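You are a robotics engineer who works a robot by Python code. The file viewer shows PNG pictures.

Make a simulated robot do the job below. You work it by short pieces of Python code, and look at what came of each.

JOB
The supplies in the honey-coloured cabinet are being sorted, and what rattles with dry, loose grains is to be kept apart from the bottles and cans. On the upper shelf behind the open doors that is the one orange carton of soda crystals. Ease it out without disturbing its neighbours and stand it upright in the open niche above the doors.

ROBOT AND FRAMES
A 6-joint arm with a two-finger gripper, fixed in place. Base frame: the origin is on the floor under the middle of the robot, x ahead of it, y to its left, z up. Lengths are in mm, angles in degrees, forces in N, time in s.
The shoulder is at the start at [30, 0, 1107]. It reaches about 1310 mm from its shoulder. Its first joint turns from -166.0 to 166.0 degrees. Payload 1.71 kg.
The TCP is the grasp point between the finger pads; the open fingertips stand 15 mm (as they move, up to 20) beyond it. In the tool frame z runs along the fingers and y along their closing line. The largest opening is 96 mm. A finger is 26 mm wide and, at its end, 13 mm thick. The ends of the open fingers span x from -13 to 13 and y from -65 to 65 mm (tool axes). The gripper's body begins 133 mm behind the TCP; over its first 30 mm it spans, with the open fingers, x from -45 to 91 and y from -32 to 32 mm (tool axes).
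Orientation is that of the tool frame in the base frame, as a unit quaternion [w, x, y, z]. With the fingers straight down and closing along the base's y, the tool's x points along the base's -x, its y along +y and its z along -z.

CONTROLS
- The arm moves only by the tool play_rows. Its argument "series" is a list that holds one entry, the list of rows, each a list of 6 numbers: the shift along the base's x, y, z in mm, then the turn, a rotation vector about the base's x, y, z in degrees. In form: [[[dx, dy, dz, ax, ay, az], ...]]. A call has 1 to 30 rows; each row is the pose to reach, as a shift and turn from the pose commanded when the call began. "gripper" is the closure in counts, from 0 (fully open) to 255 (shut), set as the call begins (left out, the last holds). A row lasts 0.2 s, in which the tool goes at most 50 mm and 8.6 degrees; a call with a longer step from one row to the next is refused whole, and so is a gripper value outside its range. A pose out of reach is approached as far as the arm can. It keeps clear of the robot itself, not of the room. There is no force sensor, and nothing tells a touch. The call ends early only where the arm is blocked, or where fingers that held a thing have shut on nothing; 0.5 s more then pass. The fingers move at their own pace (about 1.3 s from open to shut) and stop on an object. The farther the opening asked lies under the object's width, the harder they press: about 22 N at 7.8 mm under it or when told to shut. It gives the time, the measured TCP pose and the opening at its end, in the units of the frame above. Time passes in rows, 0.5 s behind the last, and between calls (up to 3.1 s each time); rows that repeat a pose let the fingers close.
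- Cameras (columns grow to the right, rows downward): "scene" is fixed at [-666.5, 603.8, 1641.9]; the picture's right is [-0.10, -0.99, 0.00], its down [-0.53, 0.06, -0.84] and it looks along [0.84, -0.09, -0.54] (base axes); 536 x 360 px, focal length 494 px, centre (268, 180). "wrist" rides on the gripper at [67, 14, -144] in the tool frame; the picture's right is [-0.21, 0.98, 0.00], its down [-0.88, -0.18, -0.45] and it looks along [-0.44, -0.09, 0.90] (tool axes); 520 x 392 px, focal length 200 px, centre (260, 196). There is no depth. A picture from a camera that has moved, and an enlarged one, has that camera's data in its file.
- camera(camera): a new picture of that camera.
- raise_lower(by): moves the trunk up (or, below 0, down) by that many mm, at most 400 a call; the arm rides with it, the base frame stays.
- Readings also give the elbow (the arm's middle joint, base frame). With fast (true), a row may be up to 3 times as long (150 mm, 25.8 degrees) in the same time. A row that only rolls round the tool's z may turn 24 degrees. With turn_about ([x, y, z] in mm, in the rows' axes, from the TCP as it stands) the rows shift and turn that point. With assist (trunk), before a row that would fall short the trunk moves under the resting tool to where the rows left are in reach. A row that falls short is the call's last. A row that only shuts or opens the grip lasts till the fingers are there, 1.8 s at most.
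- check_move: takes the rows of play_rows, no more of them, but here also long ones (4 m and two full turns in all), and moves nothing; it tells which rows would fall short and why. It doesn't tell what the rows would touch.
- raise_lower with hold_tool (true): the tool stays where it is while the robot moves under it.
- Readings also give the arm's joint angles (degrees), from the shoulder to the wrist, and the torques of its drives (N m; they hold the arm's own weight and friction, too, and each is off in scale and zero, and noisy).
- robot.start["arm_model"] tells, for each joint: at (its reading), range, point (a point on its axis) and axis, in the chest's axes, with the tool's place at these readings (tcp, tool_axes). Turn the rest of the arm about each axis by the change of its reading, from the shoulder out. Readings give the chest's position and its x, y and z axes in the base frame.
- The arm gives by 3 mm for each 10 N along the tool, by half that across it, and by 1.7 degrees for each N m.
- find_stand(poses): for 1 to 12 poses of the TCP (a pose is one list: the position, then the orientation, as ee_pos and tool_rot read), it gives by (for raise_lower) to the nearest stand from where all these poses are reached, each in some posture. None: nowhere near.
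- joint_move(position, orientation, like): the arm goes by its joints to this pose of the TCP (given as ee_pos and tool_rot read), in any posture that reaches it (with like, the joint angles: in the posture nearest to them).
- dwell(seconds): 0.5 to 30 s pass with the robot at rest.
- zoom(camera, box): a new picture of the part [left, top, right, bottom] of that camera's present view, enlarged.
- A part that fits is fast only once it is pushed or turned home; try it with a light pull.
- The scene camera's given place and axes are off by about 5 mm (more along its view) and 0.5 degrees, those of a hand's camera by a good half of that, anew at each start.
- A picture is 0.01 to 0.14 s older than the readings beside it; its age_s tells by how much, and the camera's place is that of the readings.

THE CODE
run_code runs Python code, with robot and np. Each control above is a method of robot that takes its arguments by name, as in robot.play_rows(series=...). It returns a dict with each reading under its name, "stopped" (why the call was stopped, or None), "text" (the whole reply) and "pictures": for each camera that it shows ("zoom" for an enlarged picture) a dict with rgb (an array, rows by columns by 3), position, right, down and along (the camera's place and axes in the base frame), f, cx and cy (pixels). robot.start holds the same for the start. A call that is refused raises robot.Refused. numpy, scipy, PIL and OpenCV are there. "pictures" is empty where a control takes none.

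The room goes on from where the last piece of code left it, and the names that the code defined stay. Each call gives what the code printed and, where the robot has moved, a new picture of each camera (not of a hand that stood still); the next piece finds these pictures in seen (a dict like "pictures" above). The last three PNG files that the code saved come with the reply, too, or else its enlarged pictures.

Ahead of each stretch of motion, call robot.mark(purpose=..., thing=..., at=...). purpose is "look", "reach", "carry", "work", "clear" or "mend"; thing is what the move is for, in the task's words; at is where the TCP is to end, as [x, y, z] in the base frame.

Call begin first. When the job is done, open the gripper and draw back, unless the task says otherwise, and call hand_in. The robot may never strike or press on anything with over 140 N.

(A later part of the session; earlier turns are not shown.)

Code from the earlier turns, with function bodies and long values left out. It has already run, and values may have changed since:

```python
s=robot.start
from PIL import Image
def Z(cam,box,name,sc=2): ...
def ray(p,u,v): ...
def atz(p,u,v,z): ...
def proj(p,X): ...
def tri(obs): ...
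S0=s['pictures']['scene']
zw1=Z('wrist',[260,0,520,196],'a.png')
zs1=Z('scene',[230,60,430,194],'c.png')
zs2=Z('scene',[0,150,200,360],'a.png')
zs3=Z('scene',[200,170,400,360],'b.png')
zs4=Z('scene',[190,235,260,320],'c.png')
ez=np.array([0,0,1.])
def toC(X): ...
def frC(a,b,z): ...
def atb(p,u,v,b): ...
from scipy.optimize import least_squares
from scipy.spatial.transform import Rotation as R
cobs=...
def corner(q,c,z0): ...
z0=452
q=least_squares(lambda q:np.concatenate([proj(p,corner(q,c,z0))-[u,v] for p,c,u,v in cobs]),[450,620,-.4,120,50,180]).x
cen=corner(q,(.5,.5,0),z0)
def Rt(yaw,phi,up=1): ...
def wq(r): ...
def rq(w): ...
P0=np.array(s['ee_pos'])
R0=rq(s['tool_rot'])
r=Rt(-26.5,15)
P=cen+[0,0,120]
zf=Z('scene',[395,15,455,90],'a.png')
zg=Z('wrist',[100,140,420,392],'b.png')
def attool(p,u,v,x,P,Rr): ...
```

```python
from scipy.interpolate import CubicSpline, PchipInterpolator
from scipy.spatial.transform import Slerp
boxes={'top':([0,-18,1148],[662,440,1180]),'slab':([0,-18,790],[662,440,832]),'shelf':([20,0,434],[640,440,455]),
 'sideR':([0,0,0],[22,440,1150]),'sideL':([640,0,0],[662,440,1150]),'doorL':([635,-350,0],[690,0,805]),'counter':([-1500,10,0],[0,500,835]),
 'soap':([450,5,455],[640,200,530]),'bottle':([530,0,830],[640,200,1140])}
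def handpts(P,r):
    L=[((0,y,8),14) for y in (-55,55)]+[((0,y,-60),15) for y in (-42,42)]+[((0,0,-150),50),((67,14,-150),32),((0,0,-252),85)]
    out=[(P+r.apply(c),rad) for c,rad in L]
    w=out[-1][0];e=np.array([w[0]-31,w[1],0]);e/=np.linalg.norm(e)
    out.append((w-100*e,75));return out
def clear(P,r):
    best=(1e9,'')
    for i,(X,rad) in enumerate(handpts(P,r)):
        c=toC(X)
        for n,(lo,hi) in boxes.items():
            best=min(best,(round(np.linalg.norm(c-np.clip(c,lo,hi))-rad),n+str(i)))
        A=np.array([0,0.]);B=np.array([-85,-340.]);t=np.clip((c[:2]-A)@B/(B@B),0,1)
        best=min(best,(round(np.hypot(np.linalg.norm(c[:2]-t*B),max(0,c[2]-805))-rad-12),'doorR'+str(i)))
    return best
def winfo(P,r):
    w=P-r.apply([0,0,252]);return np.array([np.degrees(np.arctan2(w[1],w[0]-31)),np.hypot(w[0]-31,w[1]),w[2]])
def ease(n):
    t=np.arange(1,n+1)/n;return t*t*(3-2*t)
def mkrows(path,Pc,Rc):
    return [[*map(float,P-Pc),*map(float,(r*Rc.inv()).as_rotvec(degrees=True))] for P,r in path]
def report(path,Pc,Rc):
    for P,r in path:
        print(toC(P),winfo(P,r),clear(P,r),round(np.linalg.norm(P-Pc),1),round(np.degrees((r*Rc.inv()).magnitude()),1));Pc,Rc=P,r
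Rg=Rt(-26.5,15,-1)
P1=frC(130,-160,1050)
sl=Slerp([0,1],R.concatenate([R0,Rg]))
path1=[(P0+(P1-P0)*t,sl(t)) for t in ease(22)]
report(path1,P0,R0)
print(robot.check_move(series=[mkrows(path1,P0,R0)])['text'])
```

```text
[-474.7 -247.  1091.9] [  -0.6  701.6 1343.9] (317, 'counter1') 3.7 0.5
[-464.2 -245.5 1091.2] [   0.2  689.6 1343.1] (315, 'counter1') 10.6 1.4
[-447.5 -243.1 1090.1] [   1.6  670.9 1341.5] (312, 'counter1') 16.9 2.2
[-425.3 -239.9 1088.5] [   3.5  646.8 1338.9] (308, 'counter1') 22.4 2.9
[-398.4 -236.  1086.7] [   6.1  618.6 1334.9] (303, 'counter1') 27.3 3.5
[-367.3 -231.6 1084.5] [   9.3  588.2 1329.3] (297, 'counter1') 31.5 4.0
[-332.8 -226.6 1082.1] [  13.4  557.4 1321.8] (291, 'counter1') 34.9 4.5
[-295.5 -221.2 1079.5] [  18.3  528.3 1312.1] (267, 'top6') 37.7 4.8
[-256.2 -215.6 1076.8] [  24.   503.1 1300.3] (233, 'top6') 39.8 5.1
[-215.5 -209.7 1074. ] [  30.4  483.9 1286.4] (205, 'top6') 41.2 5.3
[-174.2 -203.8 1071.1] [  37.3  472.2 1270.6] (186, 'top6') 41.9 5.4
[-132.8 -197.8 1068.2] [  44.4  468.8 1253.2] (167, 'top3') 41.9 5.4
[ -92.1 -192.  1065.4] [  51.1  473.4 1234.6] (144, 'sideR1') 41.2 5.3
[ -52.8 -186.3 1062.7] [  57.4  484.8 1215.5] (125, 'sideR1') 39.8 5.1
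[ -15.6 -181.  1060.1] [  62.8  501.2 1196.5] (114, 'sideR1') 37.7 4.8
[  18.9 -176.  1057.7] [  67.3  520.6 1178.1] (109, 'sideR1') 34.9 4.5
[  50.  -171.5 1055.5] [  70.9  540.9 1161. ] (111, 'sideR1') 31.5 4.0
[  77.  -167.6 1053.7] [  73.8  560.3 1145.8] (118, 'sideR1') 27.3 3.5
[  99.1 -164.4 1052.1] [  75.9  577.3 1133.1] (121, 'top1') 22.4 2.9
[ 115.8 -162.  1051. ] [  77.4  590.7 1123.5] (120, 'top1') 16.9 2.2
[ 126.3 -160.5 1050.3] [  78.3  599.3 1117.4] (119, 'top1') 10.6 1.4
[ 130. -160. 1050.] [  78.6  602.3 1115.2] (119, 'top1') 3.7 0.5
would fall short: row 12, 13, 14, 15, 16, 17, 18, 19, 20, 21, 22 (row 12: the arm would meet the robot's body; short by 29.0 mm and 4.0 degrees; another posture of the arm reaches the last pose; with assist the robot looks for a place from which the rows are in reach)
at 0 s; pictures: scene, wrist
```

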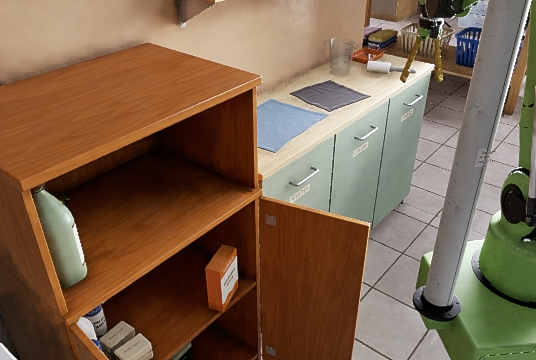

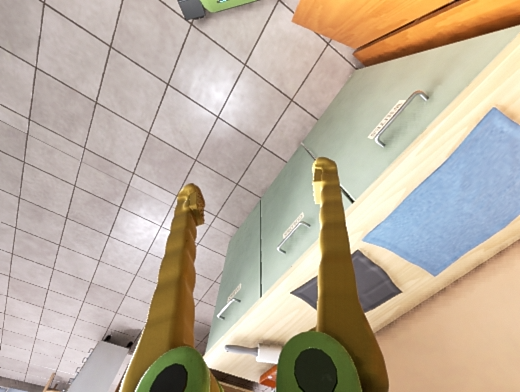

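```python
def wpose(az,r,z,Rr):
    w=np.array([31+r*np.cos(np.radians(az)),r*np.sin(np.radians(az)),z]);return w+Rr.apply([0,0,252]),Rr
w0=winfo(P0,R0)
def swing(w1,Rend,n=24,rm=0):
    Rrel=R.from_euler('z',-w1[0],degrees=True)*Rend
    sl=Slerp([0,1],R.concatenate([R.from_euler('z',-w0[0],degrees=True)*R0,Rrel]))
    out=[]
    for t in ease(n):
        w=w0+(w1-w0)*t;w[1]-=rm*np.sin(np.pi*t)
        out.append(wpose(*w,R.from_euler('z',w[0],degrees=True)*sl(t)))
    return out
for zz in (1115,1000):
  for rm in (0,60):
    pa=swing(np.array([78,602,zz]),Rg,26,rm)
    print(zz,rm,min(clear(*x) for x in pa),robot.check_move(series=[mkrows(pa,P0,R0)])['text'])
report(pa,P0,R0)
```

```text
1115 0 (-3, 'top6') every row is in reach
1115 60 (52, 'sideR1') every row is in reach
1000 0 (-12, 'top6') every row is in reach
1000 60 (47, 'top6') every row is in reach
[-476.1 -245.7 1090.7] [  -0.5  704.5 1342.7] (315, 'counter1') 3.3 0.4
[-469.6 -240.2 1086.5] [   0.5  700.9 1338.4] (308, 'counter1') 9.5 1.1
[-459.2 -231.9 1079.9] [   2.1  695.  1331.5] (296, 'counter1') 14.9 1.7
[-445.  -221.4 1071.4] [   4.2  687.2 1322.3] (281, 'counter1') 19.6 2.3
[-427.3 -209.4 1061.5] [   6.8  677.8 1310.9] (265, 'counter1') 23.5 2.8
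[-406.5 -196.7 1050.7] [   9.8  667.  1297.7] (246, 'counter1') 26.7 3.3
[-383.  -183.8 1039.5] [  13.2  655.4 1282.8] (228, 'counter1') 29.1 3.7
[-357.  -171.4 1028.3] [  17.   643.3 1266.5] (210, 'counter1') 30.9 4.1
[-329.1 -159.6 1017.6] [  21.   631.3 1249. ] (192, 'counter1') 32.1 4.3
[-299.6 -148.9 1007.5] [  25.2  619.9 1230.6] (149, 'top6') 33.0 4.6
[-268.7 -139.3  998.4] [  29.6  609.6 1211.5] (107, 'top6') 33.6 4.8
[-236.6 -130.9  990.2] [  34.   600.8 1191.9] (73, 'top6') 34.1 4.9
[-203.6 -123.8  983. ] [  38.6  593.9 1172.1] (51, 'top6') 34.6 4.9
[-169.7 -118.3  976.7] [  43.1  588.9 1152.3] (47, 'top6') 34.9 4.9
[-135.2 -114.4  971.2] [  47.6  585.8 1132.7] (52, 'top6') 35.1 4.9
[-100.5 -112.5  966.2] [  52.   584.6 1113.6] (60, 'top6') 35.1 4.8
[ -66.  -112.6  961.7] [  56.2  584.9 1095.2] (67, 'sideR1') 34.8 4.6
[ -32.3 -114.7  957.4] [  60.2  586.4 1077.7] (52, 'sideR1') 34.0 4.3
[  -0.1 -118.8  953.3] [  63.9  588.6 1061.4] (52, 'sideR1') 32.7 4.1
[  29.8 -124.6  949.3] [  67.3  591.3 1046.5] (60, 'sideR1') 30.7 3.7
[  56.7 -131.5  945.6] [  70.4  594.1 1033.3] (76, 'sideR1') 28.0 3.3
[  79.9 -138.8  942.2] [  73.   596.7 1021.9] (95, 'sideR1') 24.6 2.8
[  98.8 -145.7  939.2] [  75.1  598.9 1012.7] (112, 'sideR1') 20.3 2.3
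[ 112.8 -151.5  936.8] [  76.7  600.6 1005.8] (115, 'slab1') 15.4 1.7
[ 121.6 -155.4  935.3] [  77.7  601.6 1001.5] (117, 'slab1') 9.7 1.1
[ 124.6 -156.8  934.8] [  78.  602. 1000.] (117, 'slab1') 3.4 0.4
at 0 s; pictures: scene, wrist
```

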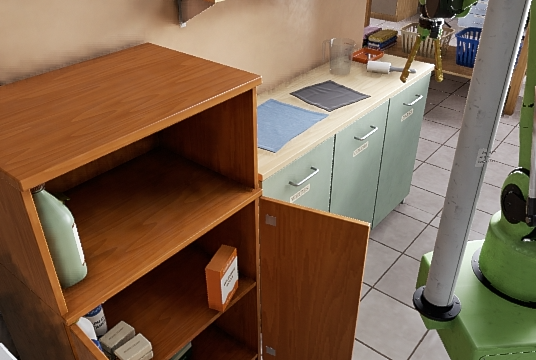

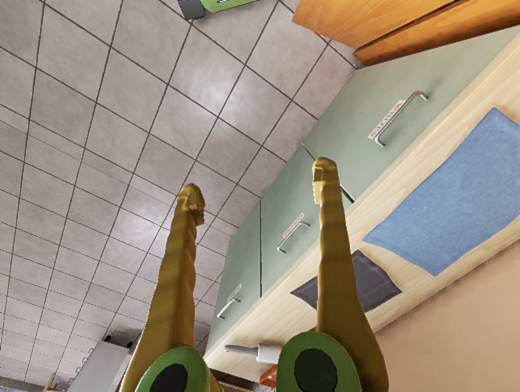

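```python
for rm in (90,110):
    pa=swing(np.array([77,602,1060]),Rg,24,rm)
    print(rm,min(clear(*x) for x in pa),robot.check_move(series=[mkrows(pa,P0,R0)])['text'])
pa=swing(np.array([77,602,1060]),Rg,24,90)
u=np.array([np.cos(q[2]),np.sin(q[2]),0]);v=np.cross(ez,u)
G=corner(q,(0,.5,0),z0)+52*u+115*ez
print(G,toC(G))
Rp=Rt(0,15,-1)
seq=[(frC(185,-115,640),Rg),(G-Rg.apply([0,0,95]),Rg),(G,Rg),(G+15*ez,Rg),(frC(150,-110,640),Rg),(frC(160,-125,800),Rg),(frC(170,-115,980),Rt(-20,15,-1)),(frC(200,0,985),Rt(-10,15,-1)),(frC(220,120,975),Rp),(frC(220,120,945),Rp),(frC(220,120,945)-Rp.apply([0,0,100]),Rp),(frC(260,-100,980),Rp)]
report(seq,*pa[-1])
for dz in (200,230,260):
    full=pa[3::4]+[(P+dz*ez,r) for P,r in seq]
    print(dz,robot.check_move(series=[mkrows(full,P0,R0)])['text'])
```

```text
90 (65, 'sideR1') every row is in reach
110 (74, 'sideR1') every row is in reach
[494.7 631.5 567. ] [146.2  35.6 567. ]
[ 185. -115.  640.] [ 80.4 670.5 705.2] (109, 'slab6') 363.3 0.0
[233.3   6.4 591.6] [ 78.2 798.1 656.8] (46, 'soap5') 139.4 0.0
[146.2  35.6 567. ] [ 71.6 779.9 632.2] (49, 'soap6') 95.0 0.0
[146.2  35.6 582. ] [ 71.6 779.9 647.2] (60, 'slab6') 15.0 0.0
[ 150. -110.  640.] [ 77.6 655.1 705.2] (104, 'slab6') 156.7 0.0
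[ 160. -125.  800.] [ 79.1 648.1 865.2] (38, 'slab1') 161.0 0.0
[ 170. -115.  980.] [  79.9  635.1 1045.2] (138, 'slab1') 180.6 6.5
[200.  -0. 985.] [  76.8  705.3 1050.2] (71, 'top6') 119.0 10.0
[220. 120. 975.] [  73.   777.6 1040.2] (28, 'top6') 122.1 10.0
[220. 120. 945.] [  73.   777.6 1010.2] (55, 'slab5') 30.0 0.0
[288.3  51.7 970.9] [  80.   754.9 1036.1] (54, 'bottle6') 100.0 0.0
[ 260. -100.  980.] [  85.9  617.7 1045.2] (137, 'slab1') 154.6 0.0
200 would fall short: row 18 (row 18: the arm would meet the robot's body; short by 127.0 mm and 0.0 degrees; no clear posture reaches the last pose from here; it does with the tool turned by [-5.0, -21.0, -20.0] degrees about the base axes; with assist the robot looks for a place from which the rows are in reach)
230 would fall short: row 18 (row 18: the arm would meet the robot's body; short by 142.0 mm and 0.0 degrees; no clear posture reaches the last pose from here; with assist the robot looks for a place from which the rows are in reach)
260 would fall short: row 13, 18 (row 13: the arm would meet the robot's body; short by 12.0 mm and 0.0 degrees; no clear posture reaches the last pose from here; with assist the robot looks for a place from which the rows are in reach)
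at 0 s; pictures: scene, wrist
```

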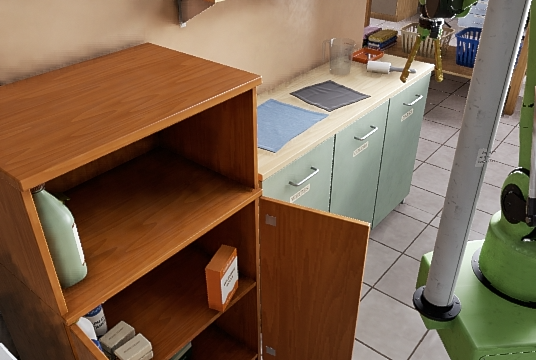

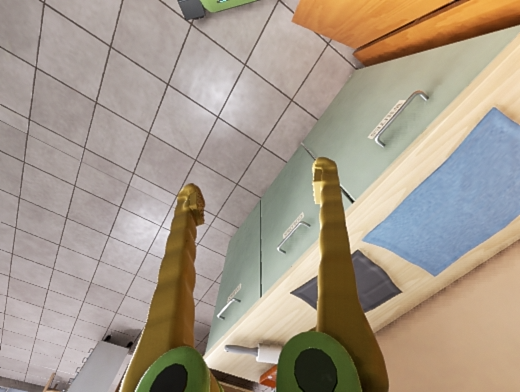

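```python
Rg=Rt(-26.5,12,-1)
pa=swing(np.array([77,602,1040]),Rg,24,105)
print(min(clear(*x) for x in pa),toC(pa[-1][0]))
rows=mkrows(pa,P0,R0)
c=robot.check_move(series=[rows])['text'];print(c)
if c.startswith('every'):
    robot.mark(purpose='reach',thing='orange carton of soda crystals',at=[float(x) for x in G])
    o=robot.play_rows(series=[rows],gripper=0);print(o['text'])
```

```text
(69, 'sideR1') [ 112.8 -150.2  987.6]
every row is in reach
time_s: 6.0
ee_pos: [386.0, 477.3, 986.9]
tool_rot: [0.612, 0.18, 0.756, -0.145]
gripper_width: 95.9
joint angles: [-78.5, 42.5, 0.0, 159.4, -78.5, 104.8, 93.5]
joint torques: [0.86, -28.74, 3.9, -6.84, -1.32, -0.08, -0.11]
elbow: [98.5, 331.0, 1473.6]
joints allow a turn about the tool's z of: [80.0, -260.0]
trunk travel left (down, up): [-274.0, 116.0]
chest position: [18.4, 0.3, 1107.4]
chest axes: [[0.9999, 0.0, -0.0156], [0.0, 1.0, -0.0001], [0.0156, 0.0001, 0.9999]]
at 6 s; pictures: scene, wrist
```

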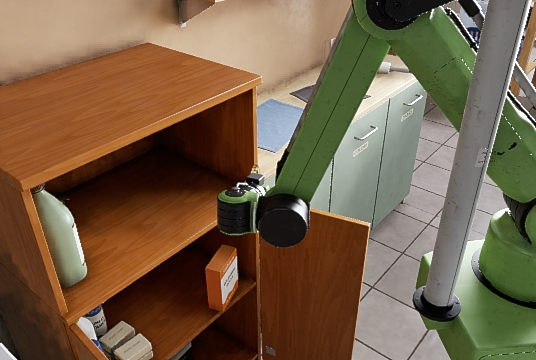

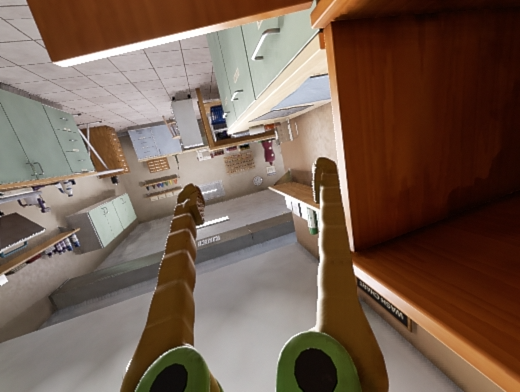

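```python
W1=seen['wrist'];S1=seen['scene']
za=Z('wrist',[270,0,400,98],'a.png');zb=Z('wrist',[300,210,430,308],'b.png');zc=Z('scene',[225,160,300,215],'c.png')
```

```text
a.png 797.9 -40.0 784.0 (392, 520, 3)
b.png 797.9 -160.0 -56.0 (392, 520, 3)
c.png 3237.0 304.0 130.9 (360, 536, 3)
at 6 s; pictures: a.png, b.png, c.png
```

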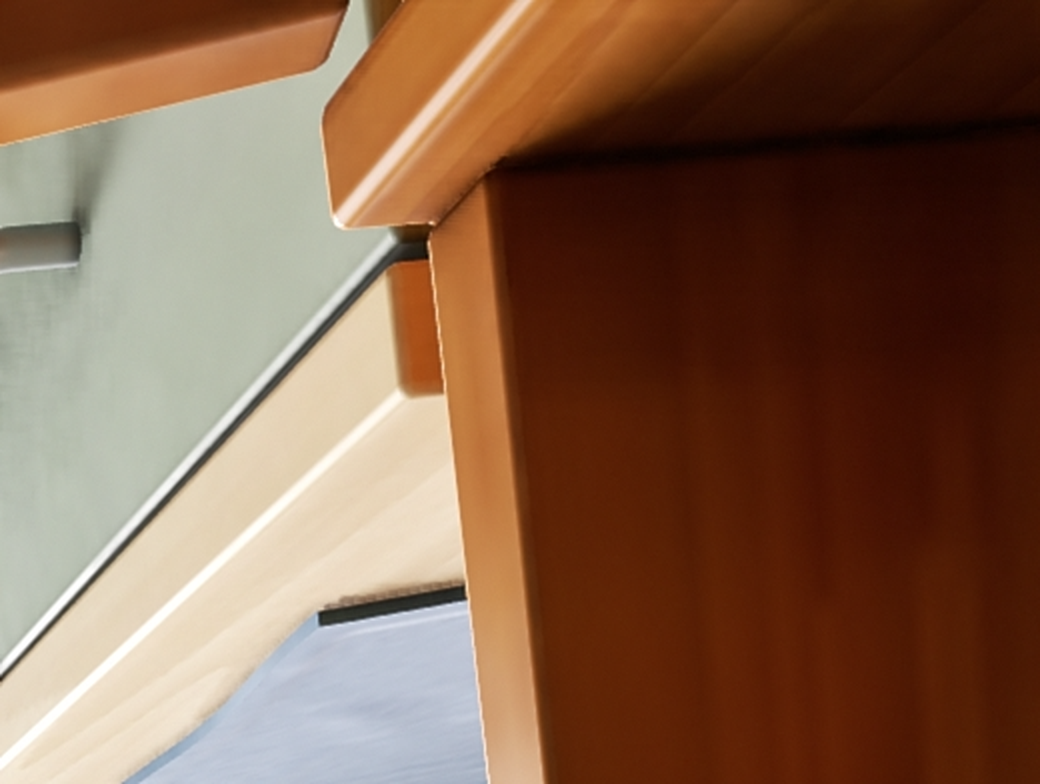

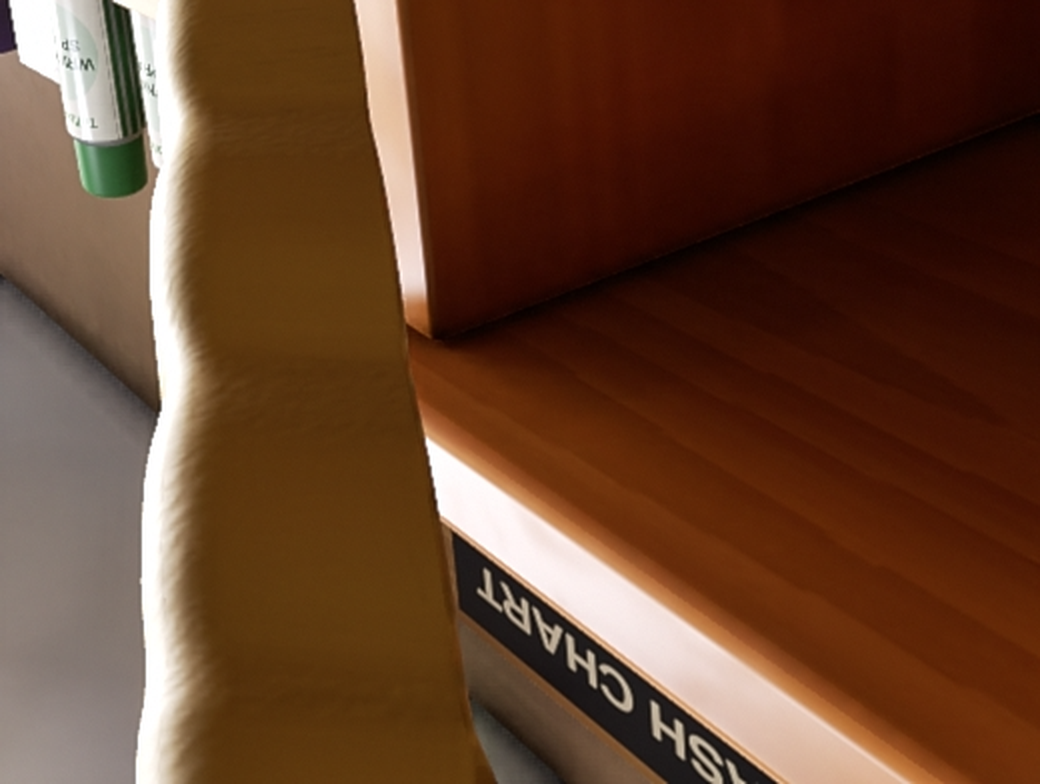

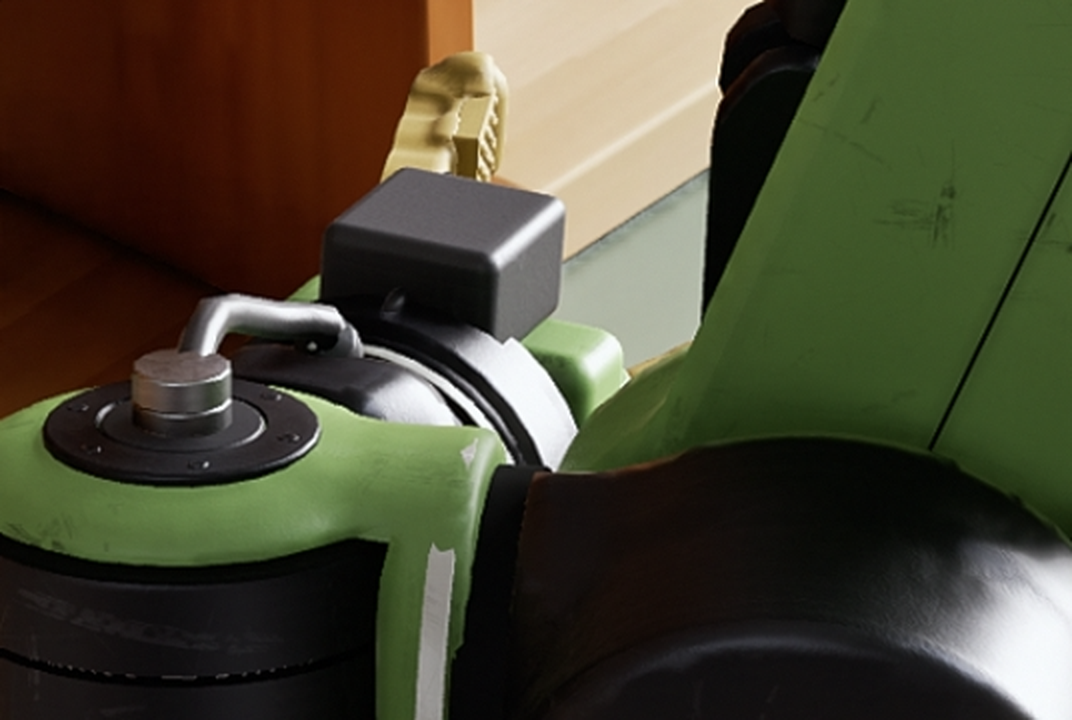

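```python
for n,ob in [('floor inner',[(zs3,363/2,72/2),(za,490/2,172/2)]),('slab corner',[(zs3,392/2,73/2),(za,341/2,225/2)]),('slab under',[(zs3,392/2,92/2),(za,323/2,115/2)]),('ceil inner',[(zs1,121/2,152/2),(zb,434/2,338/2)]),('door',[(zs3,802/2,202/2),(W1,64,66)]),('cloth',[(zw1,937/2,428/2),(za,320/2,622/2)])]:
    X,e=tri(ob);print(n,toC(X),e)
print(toC(atb(za,490/2,172/2,0)),toC(atb(zb,434/2,338/2,0)))
o=robot.raise_lower(by=-200);print(o['text'])
```

```text
floor inner [  9.2  11.4 819.4] [array([-0.2, -0.1]), array([-1.2,  0.1])]
slab corner [ -7.4  -5.1 816.7] [array([-0.1, -0.1]), array([-0.4, -0.1])]
slab under [  0. -11. 805.] [array([-0.2, -0.2]), array([-0.9, -0.3])]
ceil inner [  18.     3.6 1146.1] [array([-0.4, -0.1]), array([-1. , -0.1])]
door [ -88.7 -331.2  796.7] [array([-0. ,  0.1]), array([0.2, 0.1])]
cloth [-195.    95.8  823.4] [array([1.3, 0.2]), array([-1.1, -0.9])]
[ 24.6   0.  827.3] [  23.3    0.  1142.1]
time_s: 9.2
ee_pos: [384.9, 476.2, 788.5]
tool_rot: [0.613, 0.18, 0.755, -0.145]
gripper_width: 95.9
joint angles: [-78.2, 42.6, 0.0, 159.4, -78.5, 104.5, 93.4]
joint torques: [0.88, -28.9, 2.52, -7.49, -1.33, -0.06, -0.09]
elbow: [99.9, 329.2, 1278.8]
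trunk travel left (down, up): [-74.0, 316.0]
chest position: [15.0, 0.4, 906.9]
chest axes: [[0.9999, 0.0, -0.0155], [0.0, 1.0, -0.0002], [0.0155, 0.0002, 0.9999]]
at 9 s; pictures: scene, wrist
```

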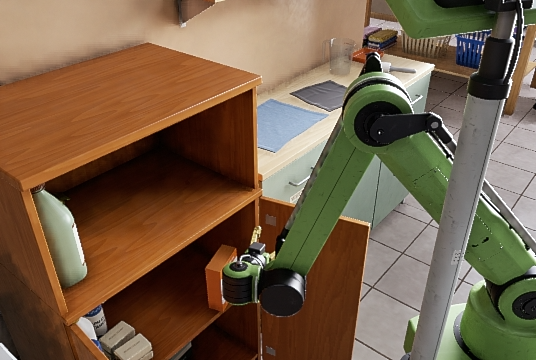

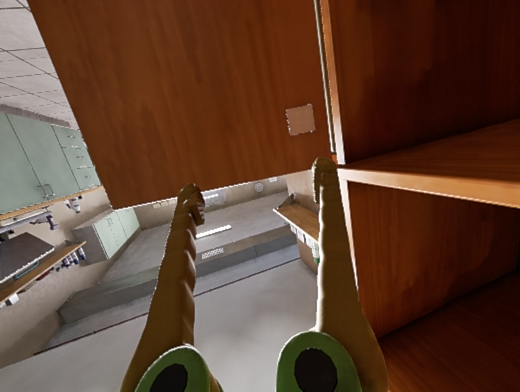

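```python
W2=seen['wrist']
zd=Z('wrist',[300,130,430,228],'a.png')
def handpts(P,r):
    L=[((0,y,8),14) for y in (-55,55)]+[((0,y,-60),15) for y in (-42,42)]+[((0,0,-150),50),((67,14,-150),32),((0,0,-266),80),((-50,0,-175),30)]
    out=[(P+r.apply(c),rad) for c,rad in L]
    w=out[-2][0];e=np.array([w[0]-31,w[1],0]);e/=np.linalg.norm(e)
    out.append((w-100*e,75));return out
def winfo(P,r):
    w=P-r.apply([0,0,266]);return np.array([np.degrees(np.arctan2(w[1],w[0]-28)),np.hypot(w[0]-28,w[1]),w[2]])
from scipy.interpolate import BSpline
def bsp(ctrl,n,k=None,prof=None):
    ctrl=np.array(ctrl,float);m=len(ctrl);k=k or min(3,m-1)
    kn=np.r_[[0]*k,np.linspace(0,1,m-k+1),[1]*k];tt=np.linspace(0,1,1000);pts=BSpline(kn,ctrl,k)(tt)
    L=np.r_[0,np.cumsum(np.linalg.norm(np.diff(pts[:,:3],axis=0),axis=1))]
    e=ease(n) if prof is None else prof
    return np.array([np.interp(e*L[-1],L,pts[:,i]) for i in range(ctrl.shape[1])]).T
Pc=np.array(o['ee_pos']);Rc=rq(o['tool_rot'])
pre=G-Rg.apply([0,0,100])
pts=bsp([Pc,frC(135,-135,640),frC(205,-85,590),pre],14)
pb=[(p,Rg) for p in pts];report(pb,Pc,Rc)
rows=mkrows(pb,Pc,Rc)
print(robot.check_move(series=[rows+mkrows([(G,Rg)],Pc,Rc)])['text'])
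print([round((p-corner(q,(0,.5,0),z0))@u) for p in pts])
```

```text
a.png 797.9 -160.0 264.0 (392, 520, 3)
[ 114.7 -151.4  784. ] [ 78.2 605.9 839.3] (65, 'slab1') 4.6 0.3
[ 116.7 -149.8  771.5] [ 78.3 608.4 826.8] (66, 'slab1') 12.8 0.0
[ 120.5 -146.9  752.4] [ 78.4 612.9 807.7] (70, 'slab1') 19.6 0.0
[ 126.4 -142.1  728.5] [ 78.6 620.1 783.8] (80, 'slab1') 25.1 0.0
[ 135.1 -135.1  701.5] [ 78.9 630.8 756.8] (96, 'slab1') 29.2 0.0
[ 146.9 -124.9  673.6] [ 79.3 645.9 728.9] (115, 'slab1') 32.0 0.0
[ 161.7 -111.   647.2] [ 79.7 665.7 702.5] (116, 'slab6') 33.3 0.0
[178.7 -93.2 624.7] [ 80.  690.  680.1] (112, 'slab6') 33.3 0.0
[196.  -72.3 608. ] [ 80.2 717.1 663.3] (107, 'slab6') 31.9 0.0
[211.5 -50.1 597.1] [ 80.2 744.2 652.5] (96, 'soap5') 29.2 0.0
[223.8 -29.  591.3] [ 80.  768.5 646.6] (71, 'soap5') 25.1 0.0
[232.4 -11.5 588.7] [ 79.8 787.8 644.1] (53, 'soap5') 19.6 0.0
[237.3   0.3 587.9] [ 79.6 800.3 643.2] (42, 'soap5') 12.8 0.0
[239.    4.5 587.8] [ 79.5 804.7 643.1] (38, 'soap5') 4.6 0.0
every row is in reach
[23, 21, 19, 14, 8, 1, -9, -20, -29, -37, -42, -45, -46, -46]
at 9 s; pictures: scene, wrist, a.png
```

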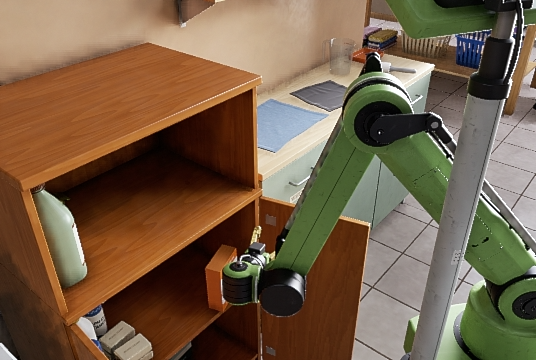

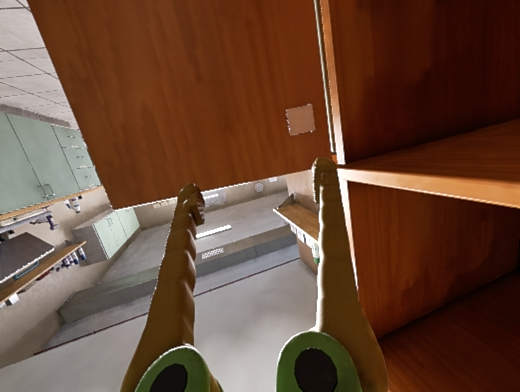

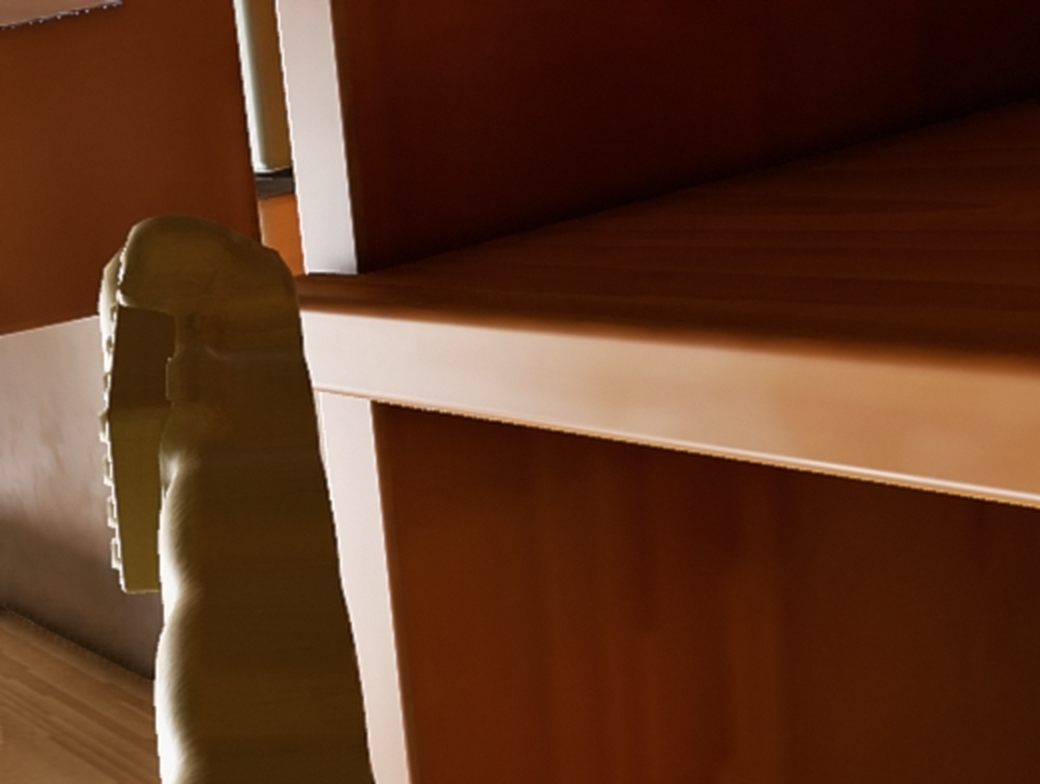

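```python
pts=bsp([Pc,frC(145,-140,650),frC(232,-105,590),pre],14)
pb=[(p,Rg) for p in pts]
print([(round((p-corner(q,(0,.5,0),z0))@u),round((p-corner(q,(0,.5,0),z0))@v)) for p in pts],min(clear(*x) for x in pb))
rows=mkrows(pb,Pc,Rc)
c=robot.check_move(series=[rows])['text'];print(c)
if c.startswith('every'):
    robot.mark(purpose='reach',thing='orange carton of soda crystals',at=[float(x) for x in G])
    o=robot.play_rows(series=[rows]);print(o['text'])
```

```text
[(22, -187), (20, -185), (15, -181), (8, -175), (-1, -166), (-13, -153), (-25, -136), (-38, -114), (-47, -88), (-52, -62), (-52, -37), (-50, -17), (-47, -5), (-46, 0)] (38, 'soap5')
every row is in reach
time_s: 12.4
ee_pos: [408.3, 676.3, 585.9]
tool_rot: [0.613, 0.175, 0.757, -0.141]
gripper_width: 95.9
joint angles: [-79.4, 73.7, 0.0, 151.6, -78.4, 105.2, 93.5]
joint torques: [0.39, -41.42, 3.1, -9.95, -1.62, -0.13, -0.24]
elbow: [116.1, 470.9, 1046.8]
joints allow a turn about the tool's z of: [80.0, -260.0]
trunk travel left (down, up): [-74.0, 316.0]
chest position: [14.9, 0.4, 906.8]
chest axes: [[0.9999, 0.0, -0.0155], [0.0, 1.0, -0.0002], [0.0155, 0.0002, 0.9999]]
at 12 s; pictures: scene, wrist
```

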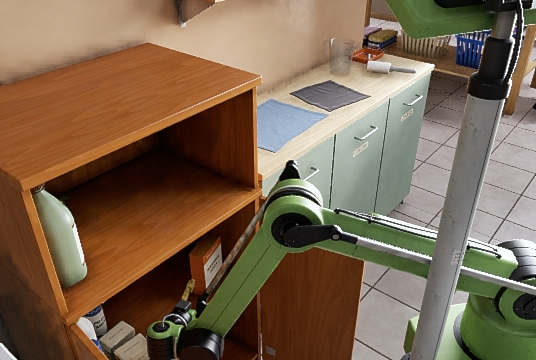

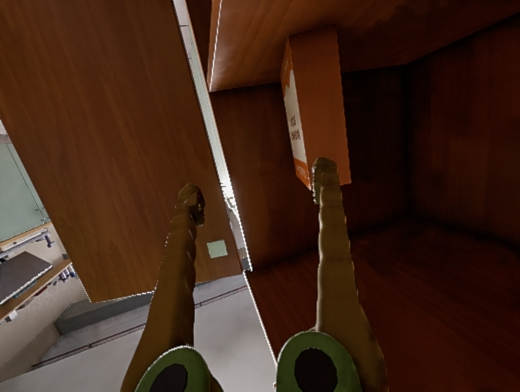

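```python
W3=seen['wrist'];S3=seen['scene']
def Zb(cam,box,name,g=0.6):
    z=robot.zoom(camera=cam,box=box)['pictures']['zoom']
    im=Image.fromarray((255*(z['rgb']/255.)**g).astype(np.uint8)); im.resize((im.width*2,im.height*2),Image.LANCZOS).save(name)
    print(name,z['f'],z['cx'],z['cy'],z['rgb'].shape)
    return z
ze=Zb('wrist',[190,10,450,206],'a.png');zs5=Zb('scene',[165,228,245,318],'b.png');zs6=Zb('scene',[60,260,260,360],'c.png')
```

```text
a.png 399.0 140.0 372.0 (392, 520, 3)
b.png 1978.2 520.0 -192.0 (360, 536, 3)
c.png 1325.4 557.4 -122.4 (360, 536, 3)
at 12 s; pictures: a.png, b.png, c.png
```

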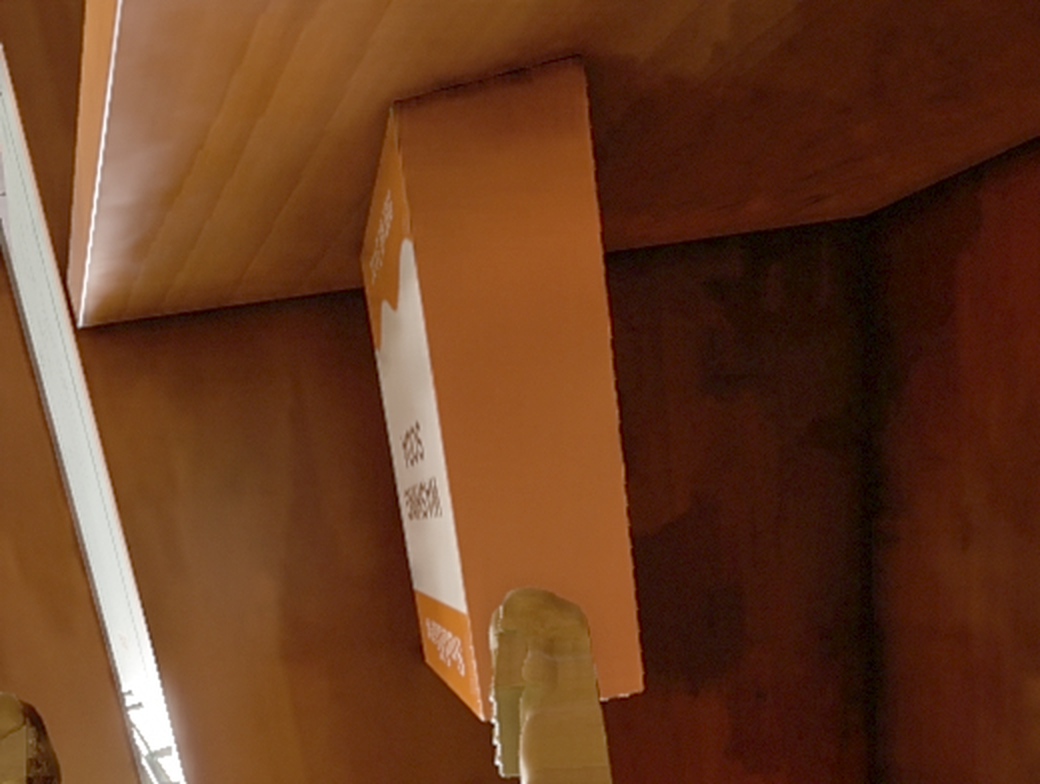

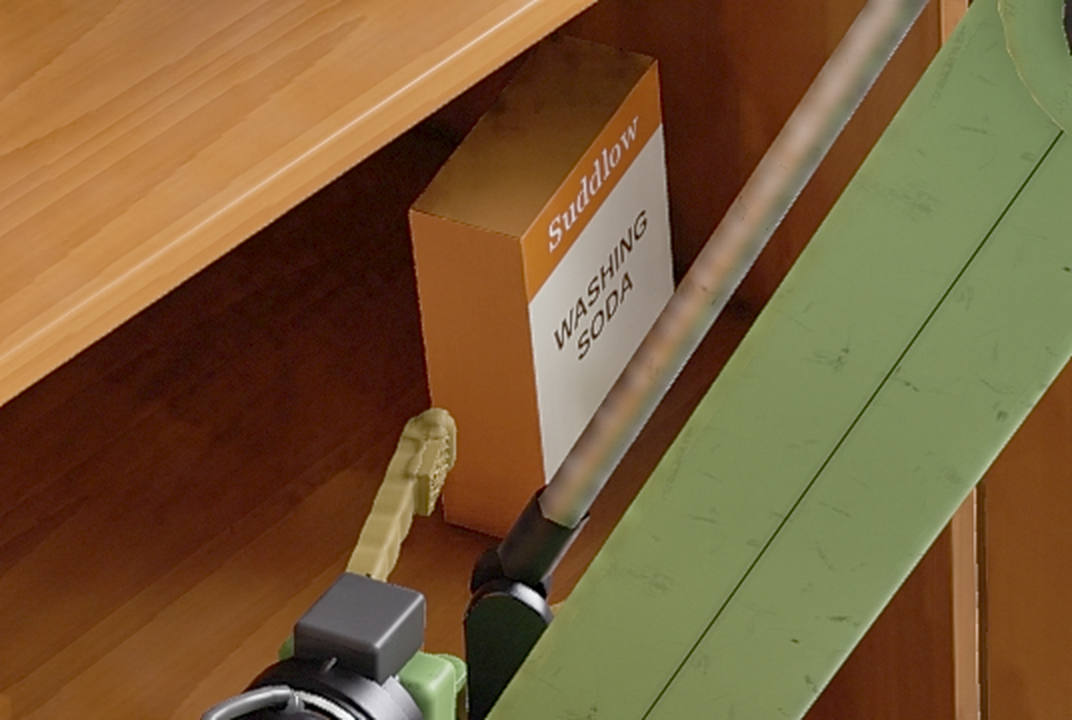

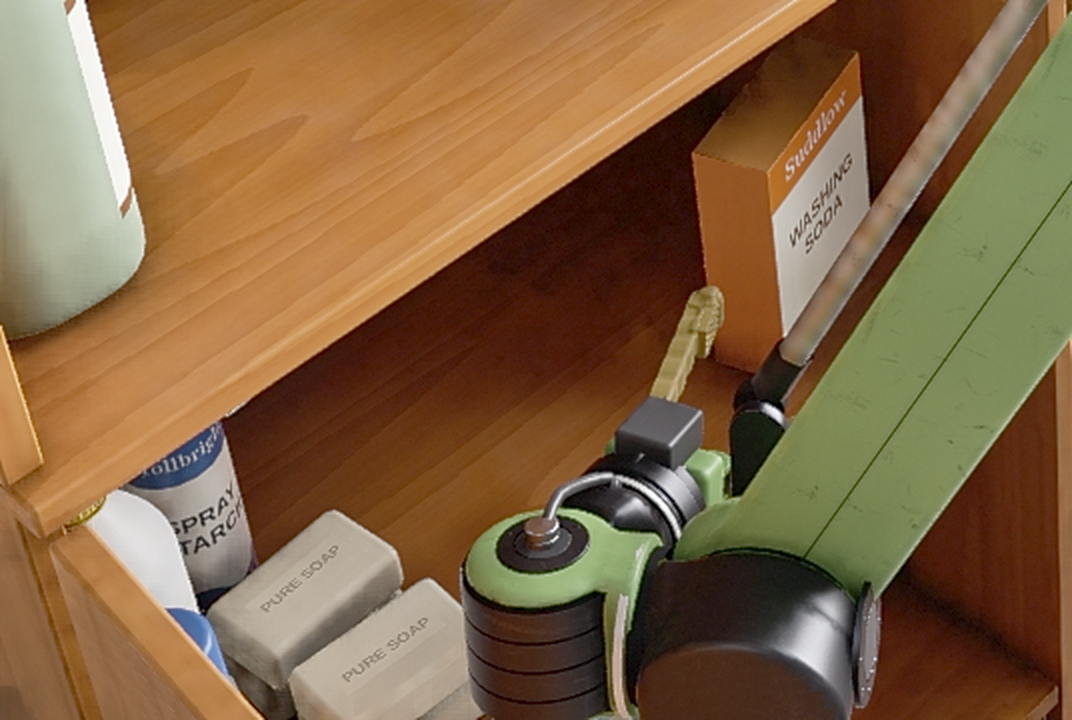

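```python
cob2=[(zs5,(0,0,1),521,238),(zs5,(0,1,1),410,208),(zs5,(1,0,1),657,61),(zs5,(1,1,1),556,36),(zs5,(0,1,0),444,520),
      (ze,(0,0,0),396,104),(ze,(0,1,0),582,56),(ze,(1,0,0),361,262),(ze,(1,0,1),426,663),(ze,(0,0,1),484,721),(ze,(0,1,1),644,691)]
r=least_squares(lambda x:np.concatenate([(proj(p,corner(x,c,x[6]))-[a/2,b/2]) for p,c,a,b in cob2]),[*q,452])
q2=r.x;print(q2,np.degrees(q2[2]),r.fun)
print([toC(corner(q2,c,q2[6])) for c in [(0,0,0),(0,1,0),(1,0,0),(1,1,0)]])
for sel in (cob2[:5],cob2[5:]):
    f=lambda x:np.concatenate([(proj(p,corner([*x[:3],*q2[3:6]],c,x[3]))-[a/2,b/2]) for p,c,a,b in sel])
    r=least_squares(f,[*q2[:3],452]);print(r.x,np.degrees(r.x[2]),r.fun)
X,e=tri([(zs4,795/2,393/2),(ze,80/2,327/2)]);print('shelf corner',toC(X),e)
print('back corner',toC(atz(ze,868/2,215/2,X[2])),'front edge',toC(atz(ze,119/2,0,X[2])))
for zt in (510,520): print('soap',[toC(atz(zs6,a/2,b/2,zt)) for a,b in [(430,578),(333,510),(398,552),(292,672)]], toC(atz(zs2,518/2,665/2,zt)))
print('can',toC(atz(zs2,368/2,625/2,452)))
```

```text
[511.  685.8  -0.5 119.1  48.  167.2 449.1] -27.855517043469742 [-1.9  1.  -0.7  0.6 -0.6 -0.6 -2.  -1.7 -0.4 -1.1 -0.6 -0.3 -0.8  0.8
 -1.4 -1.1 -1.1  0.1  0.5 -0.2 -1.3 -0.4]
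[array([173.1,  85.4, 449.1]), array([187.2, 131.3, 449.1]), array([ 59.2, 120.6, 449.1]), array([ 73.4, 166.4, 449.1])]
[511.3 685.1  -0.5 448.4] -28.0074403939298 [-0.9  1.3  0.4  0.9  0.6 -0.1 -0.7 -1.4  0.6 -0.9]
[510.9 686.   -0.5 449.3] -27.42052036267016 [-0.2 -0.1 -0.   0.6 -0.  -1.2  0.1  0.1  0.9  0.2 -0.6  0.1]
shelf corner [ 14.1   9.2 446.2] [array([-0.7, -1.3]), array([-1.2, -0.7])]
back corner [ 15.3 441.1 446.2] front edge [211.5  10.4 446.2]
soap [array([433.6,  84.8, 510. ]), array([437.3, 163.6, 510. ]), array([433.3, 112.2, 510. ]), array([517.2,  91.4, 510. ])] [437.8  31.7 510. ]
soap [array([438.1,  76.9, 520. ]), array([441.8, 155. , 520. ]), array([437.8, 104.1, 520. ]), array([521. ,  83.5, 520. ])] [442.4  24.3 520. ]
can [467.  211.1 452. ]
at 12 s; pictures: none, as the robot has not moved
```

```python
yaw=-27.6
Rg=Rt(yaw,12,-1)
u=Rt(yaw,0).apply([0,0,1]);v=np.cross(ez,u)
E=corner(q2,(0,.5,0),q2[6]);G=E+52*u+116*ez
zg_=Rg.apply([0,0,1])
Pc=np.array(o['ee_pos']);Rc=rq(o['tool_rot'])
pre=G-85*zg_
pts=bsp([Pc,pre-40*zg_-8*v,pre],6)
sl=Slerp([0,1],R.concatenate([Rc,Rg]))
pb=[(p,sl(t)) for p,t in zip(pts,ease(6))];report(pb+[(G,Rg)],Pc,Rc)
rows=mkrows(pb,Pc,Rc)
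c=robot.check_move(series=[rows+mkrows([(G,Rg)],Pc,Rc)])['text'];print(c)
if c.startswith('every'):
    robot.mark(purpose='reach',thing='orange carton of soda crystals',at=[float(x) for x in G])
    o=robot.play_rows(series=[rows]);print(o['text'],pre)
```

```text
[239.5  13.7 586.4] [ 79.2 810.8 641.8] (34, 'soap5') 7.6 0.1
[239.7  32.8 587.4] [ 78.5 828.1 642.8] (27, 'soap5') 19.1 0.3
[236.9  57.4 587.9] [ 77.4 848.9 643.2] (29, 'soap5') 24.8 0.4
[228.3  80.6 586.8] [ 76.  865.9 642.1] (32, 'soap6') 24.7 0.4
[216.1  94.9 584.2] [ 74.8 873.4 639.5] (30, 'soap6') 19.0 0.3
[209.9  99.  582.8] [ 74.3 874.4 638.1] (28, 'soap6') 7.6 0.1
[130.5 123.9 565.1] [ 68.9 861.1 620.4] (35, 'soap6') 85.0 0.0
every row is in reach
time_s: 13.9
ee_pos: [494.5, 723.1, 584.4]
tool_rot: [0.608, 0.186, 0.756, -0.152]
gripper_width: 95.9
joint angles: [-74.2, 78.4, 0.0, 142.4, -78.3, 101.8, 92.6]
joint torques: [0.34, -43.75, 3.54, -11.76, -1.43, -0.06, -0.25]
elbow: [161.8, 470.1, 1005.5]
joints allow a turn about the tool's z of: [80.0, -260.0]
trunk travel left (down, up): [-74.0, 316.0]
chest position: [15.0, 0.4, 906.8]
chest axes: [[0.9999, 0.0, -0.0155], [0.0, 1.0, -0.0002], [0.0155, 0.0002, 0.9999]] [494.6 721.4 582.8]
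at 14 s; pictures: scene, wrist
```

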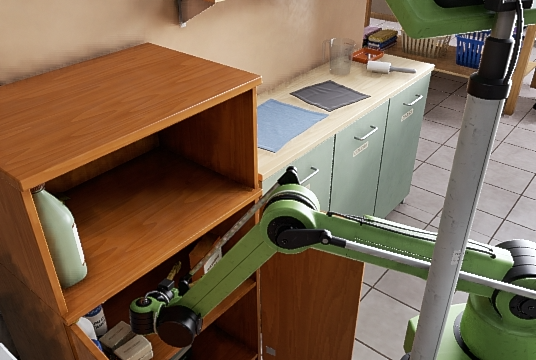

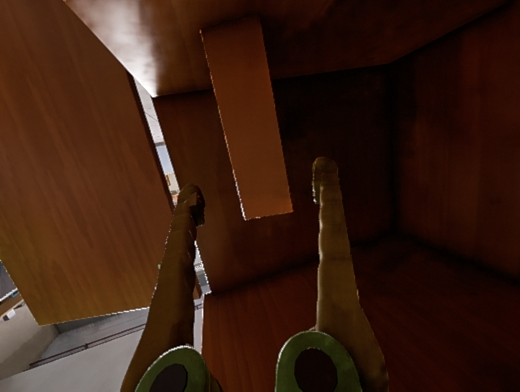

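```python
W4=seen['wrist']
print([proj(W4,corner(q2,c,q2[6])) for c in [(0,0,0),(0,1,0),(0,0,1),(0,1,1)]])
zh=Zb('wrist',[110,5,410,231],'a.png');zs7=Zb('scene',[90,220,290,355],'b.png')
print([proj(zh,corner(q2,c,q2[6]))*2 for c in [(0,0,0),(0,1,0),(0,0,1),(0,1,1)]])
```

```text
[array([201.,  29.]), array([259.1,  13.3]), array([245.5, 220. ]), array([292.9, 211.7])]
a.png 345.8 260.0 331.2 (392, 520, 3)
b.png 1318.8 476.0 -106.7 (360, 536, 3)
[array([315.4,  83.4]), array([516.7,  29. ]), array([469.6, 745.5]), array([634. , 716.7])]
at 14 s; pictures: a.png, b.png
```

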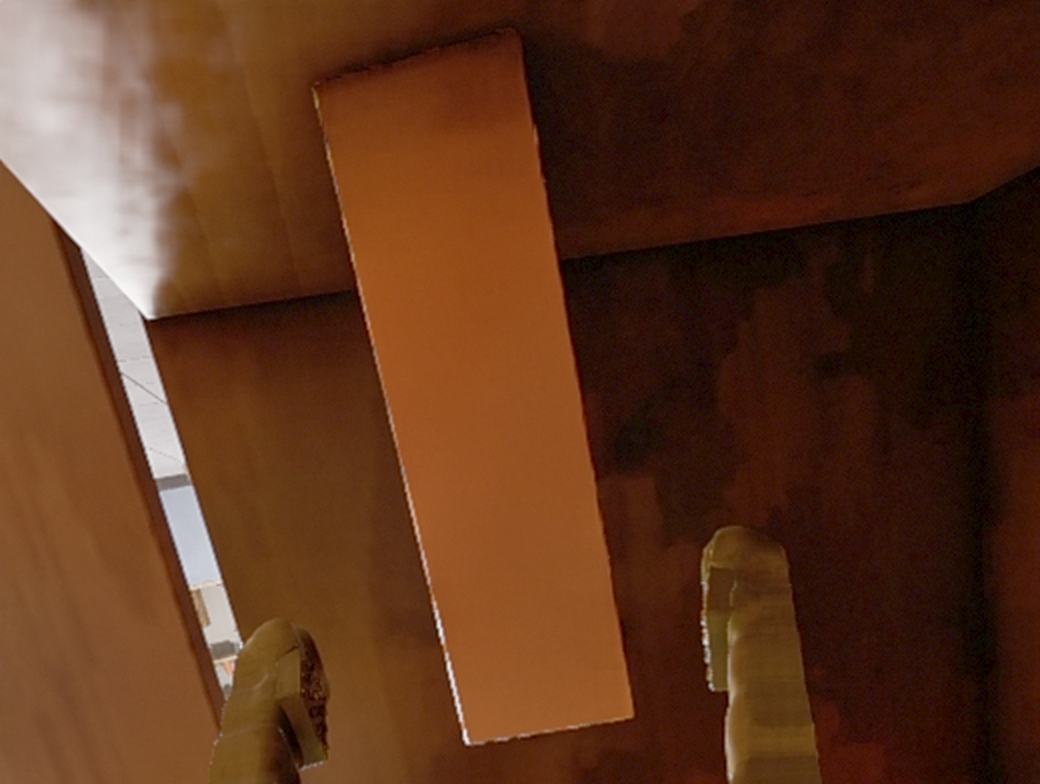

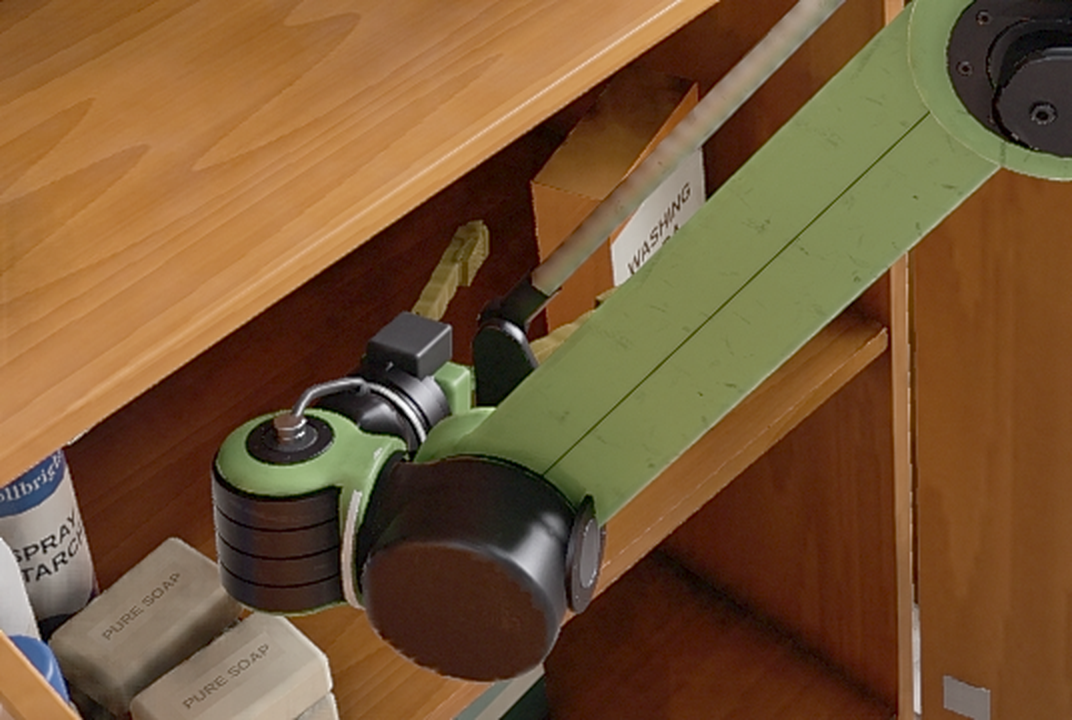

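```python
Pc=np.array(o['ee_pos']);Rc=rq(o['tool_rot'])
pb=[(Pc+(G-Pc)*t,Rc) for t in ease(5)]
o=robot.play_rows(series=[mkrows(pb,Pc,Rc)]);print(o['text'],G)
W5=o['pictures'].get('wrist') or robot.camera(camera='wrist')['pictures']['wrist']
Image.fromarray((255*(W5['rgb']/255.)**.6).astype(np.uint8)).resize((1040,784),Image.LANCZOS).save('a.png')
print([proj(W5,corner(q2,c,q2[6]))*2 for c in [(0,0,0),(0,1,0),(0,0,1),(0,1,1)]])
if o['stopped'] is None:
    o=robot.play_rows(series=[[[0,0,0,0,0,0]]],gripper=255);print(o['text'])
```

```text
time_s: 15.4
ee_pos: [568.0, 681.4, 563.6]
tool_rot: [0.609, 0.185, 0.756, -0.152]
gripper_width: 95.9
joint angles: [-68.6, 79.2, 0.0, 145.1, -78.5, 96.3, 91.5]
joint torques: [1.37, -44.14, 3.04, -11.15, -1.4, -0.12, -0.2]
elbow: [210.2, 457.9, 1000.9]
joints allow a turn about the tool's z of: [80.0, -260.0]
trunk travel left (down, up): [-74.0, 316.0]
chest position: [15.0, 0.3, 906.8]
chest axes: [[0.9999, 0.0, -0.0156], [0.0, 1.0, -0.0002], [0.0156, 0.0002, 0.9999]] [568.3 682.9 565.1]
[array([293.6, -58.3]), array([ 518.9, -127. ]), array([474.1, 604.4]), array([630.8, 582.8])]
time_s: 17.0
ee_pos: [567.7, 681.7, 564.1]
tool_rot: [0.609, 0.187, 0.755, -0.153]
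gripper_width: 54.7
joint angles: [-68.7, 79.2, 0.0, 145.0, -78.5, 96.3, 91.5]
joint torques: [0.12, -42.84, 3.48, -11.1, -1.28, 0.08, -0.02]
elbow: [208.2, 454.1, 1000.2]
joints allow a turn about the tool's z of: [80.0, -260.0]
trunk travel left (down, up): [-74.0, 316.0]
chest position: [15.1, 0.4, 906.8]
chest axes: [[0.9999, 0.0, -0.0157], [0.0, 1.0, -0.0002], [0.0157, 0.0002, 0.9999]]
at 17 s; pictures: scene, wrist, a.png
```

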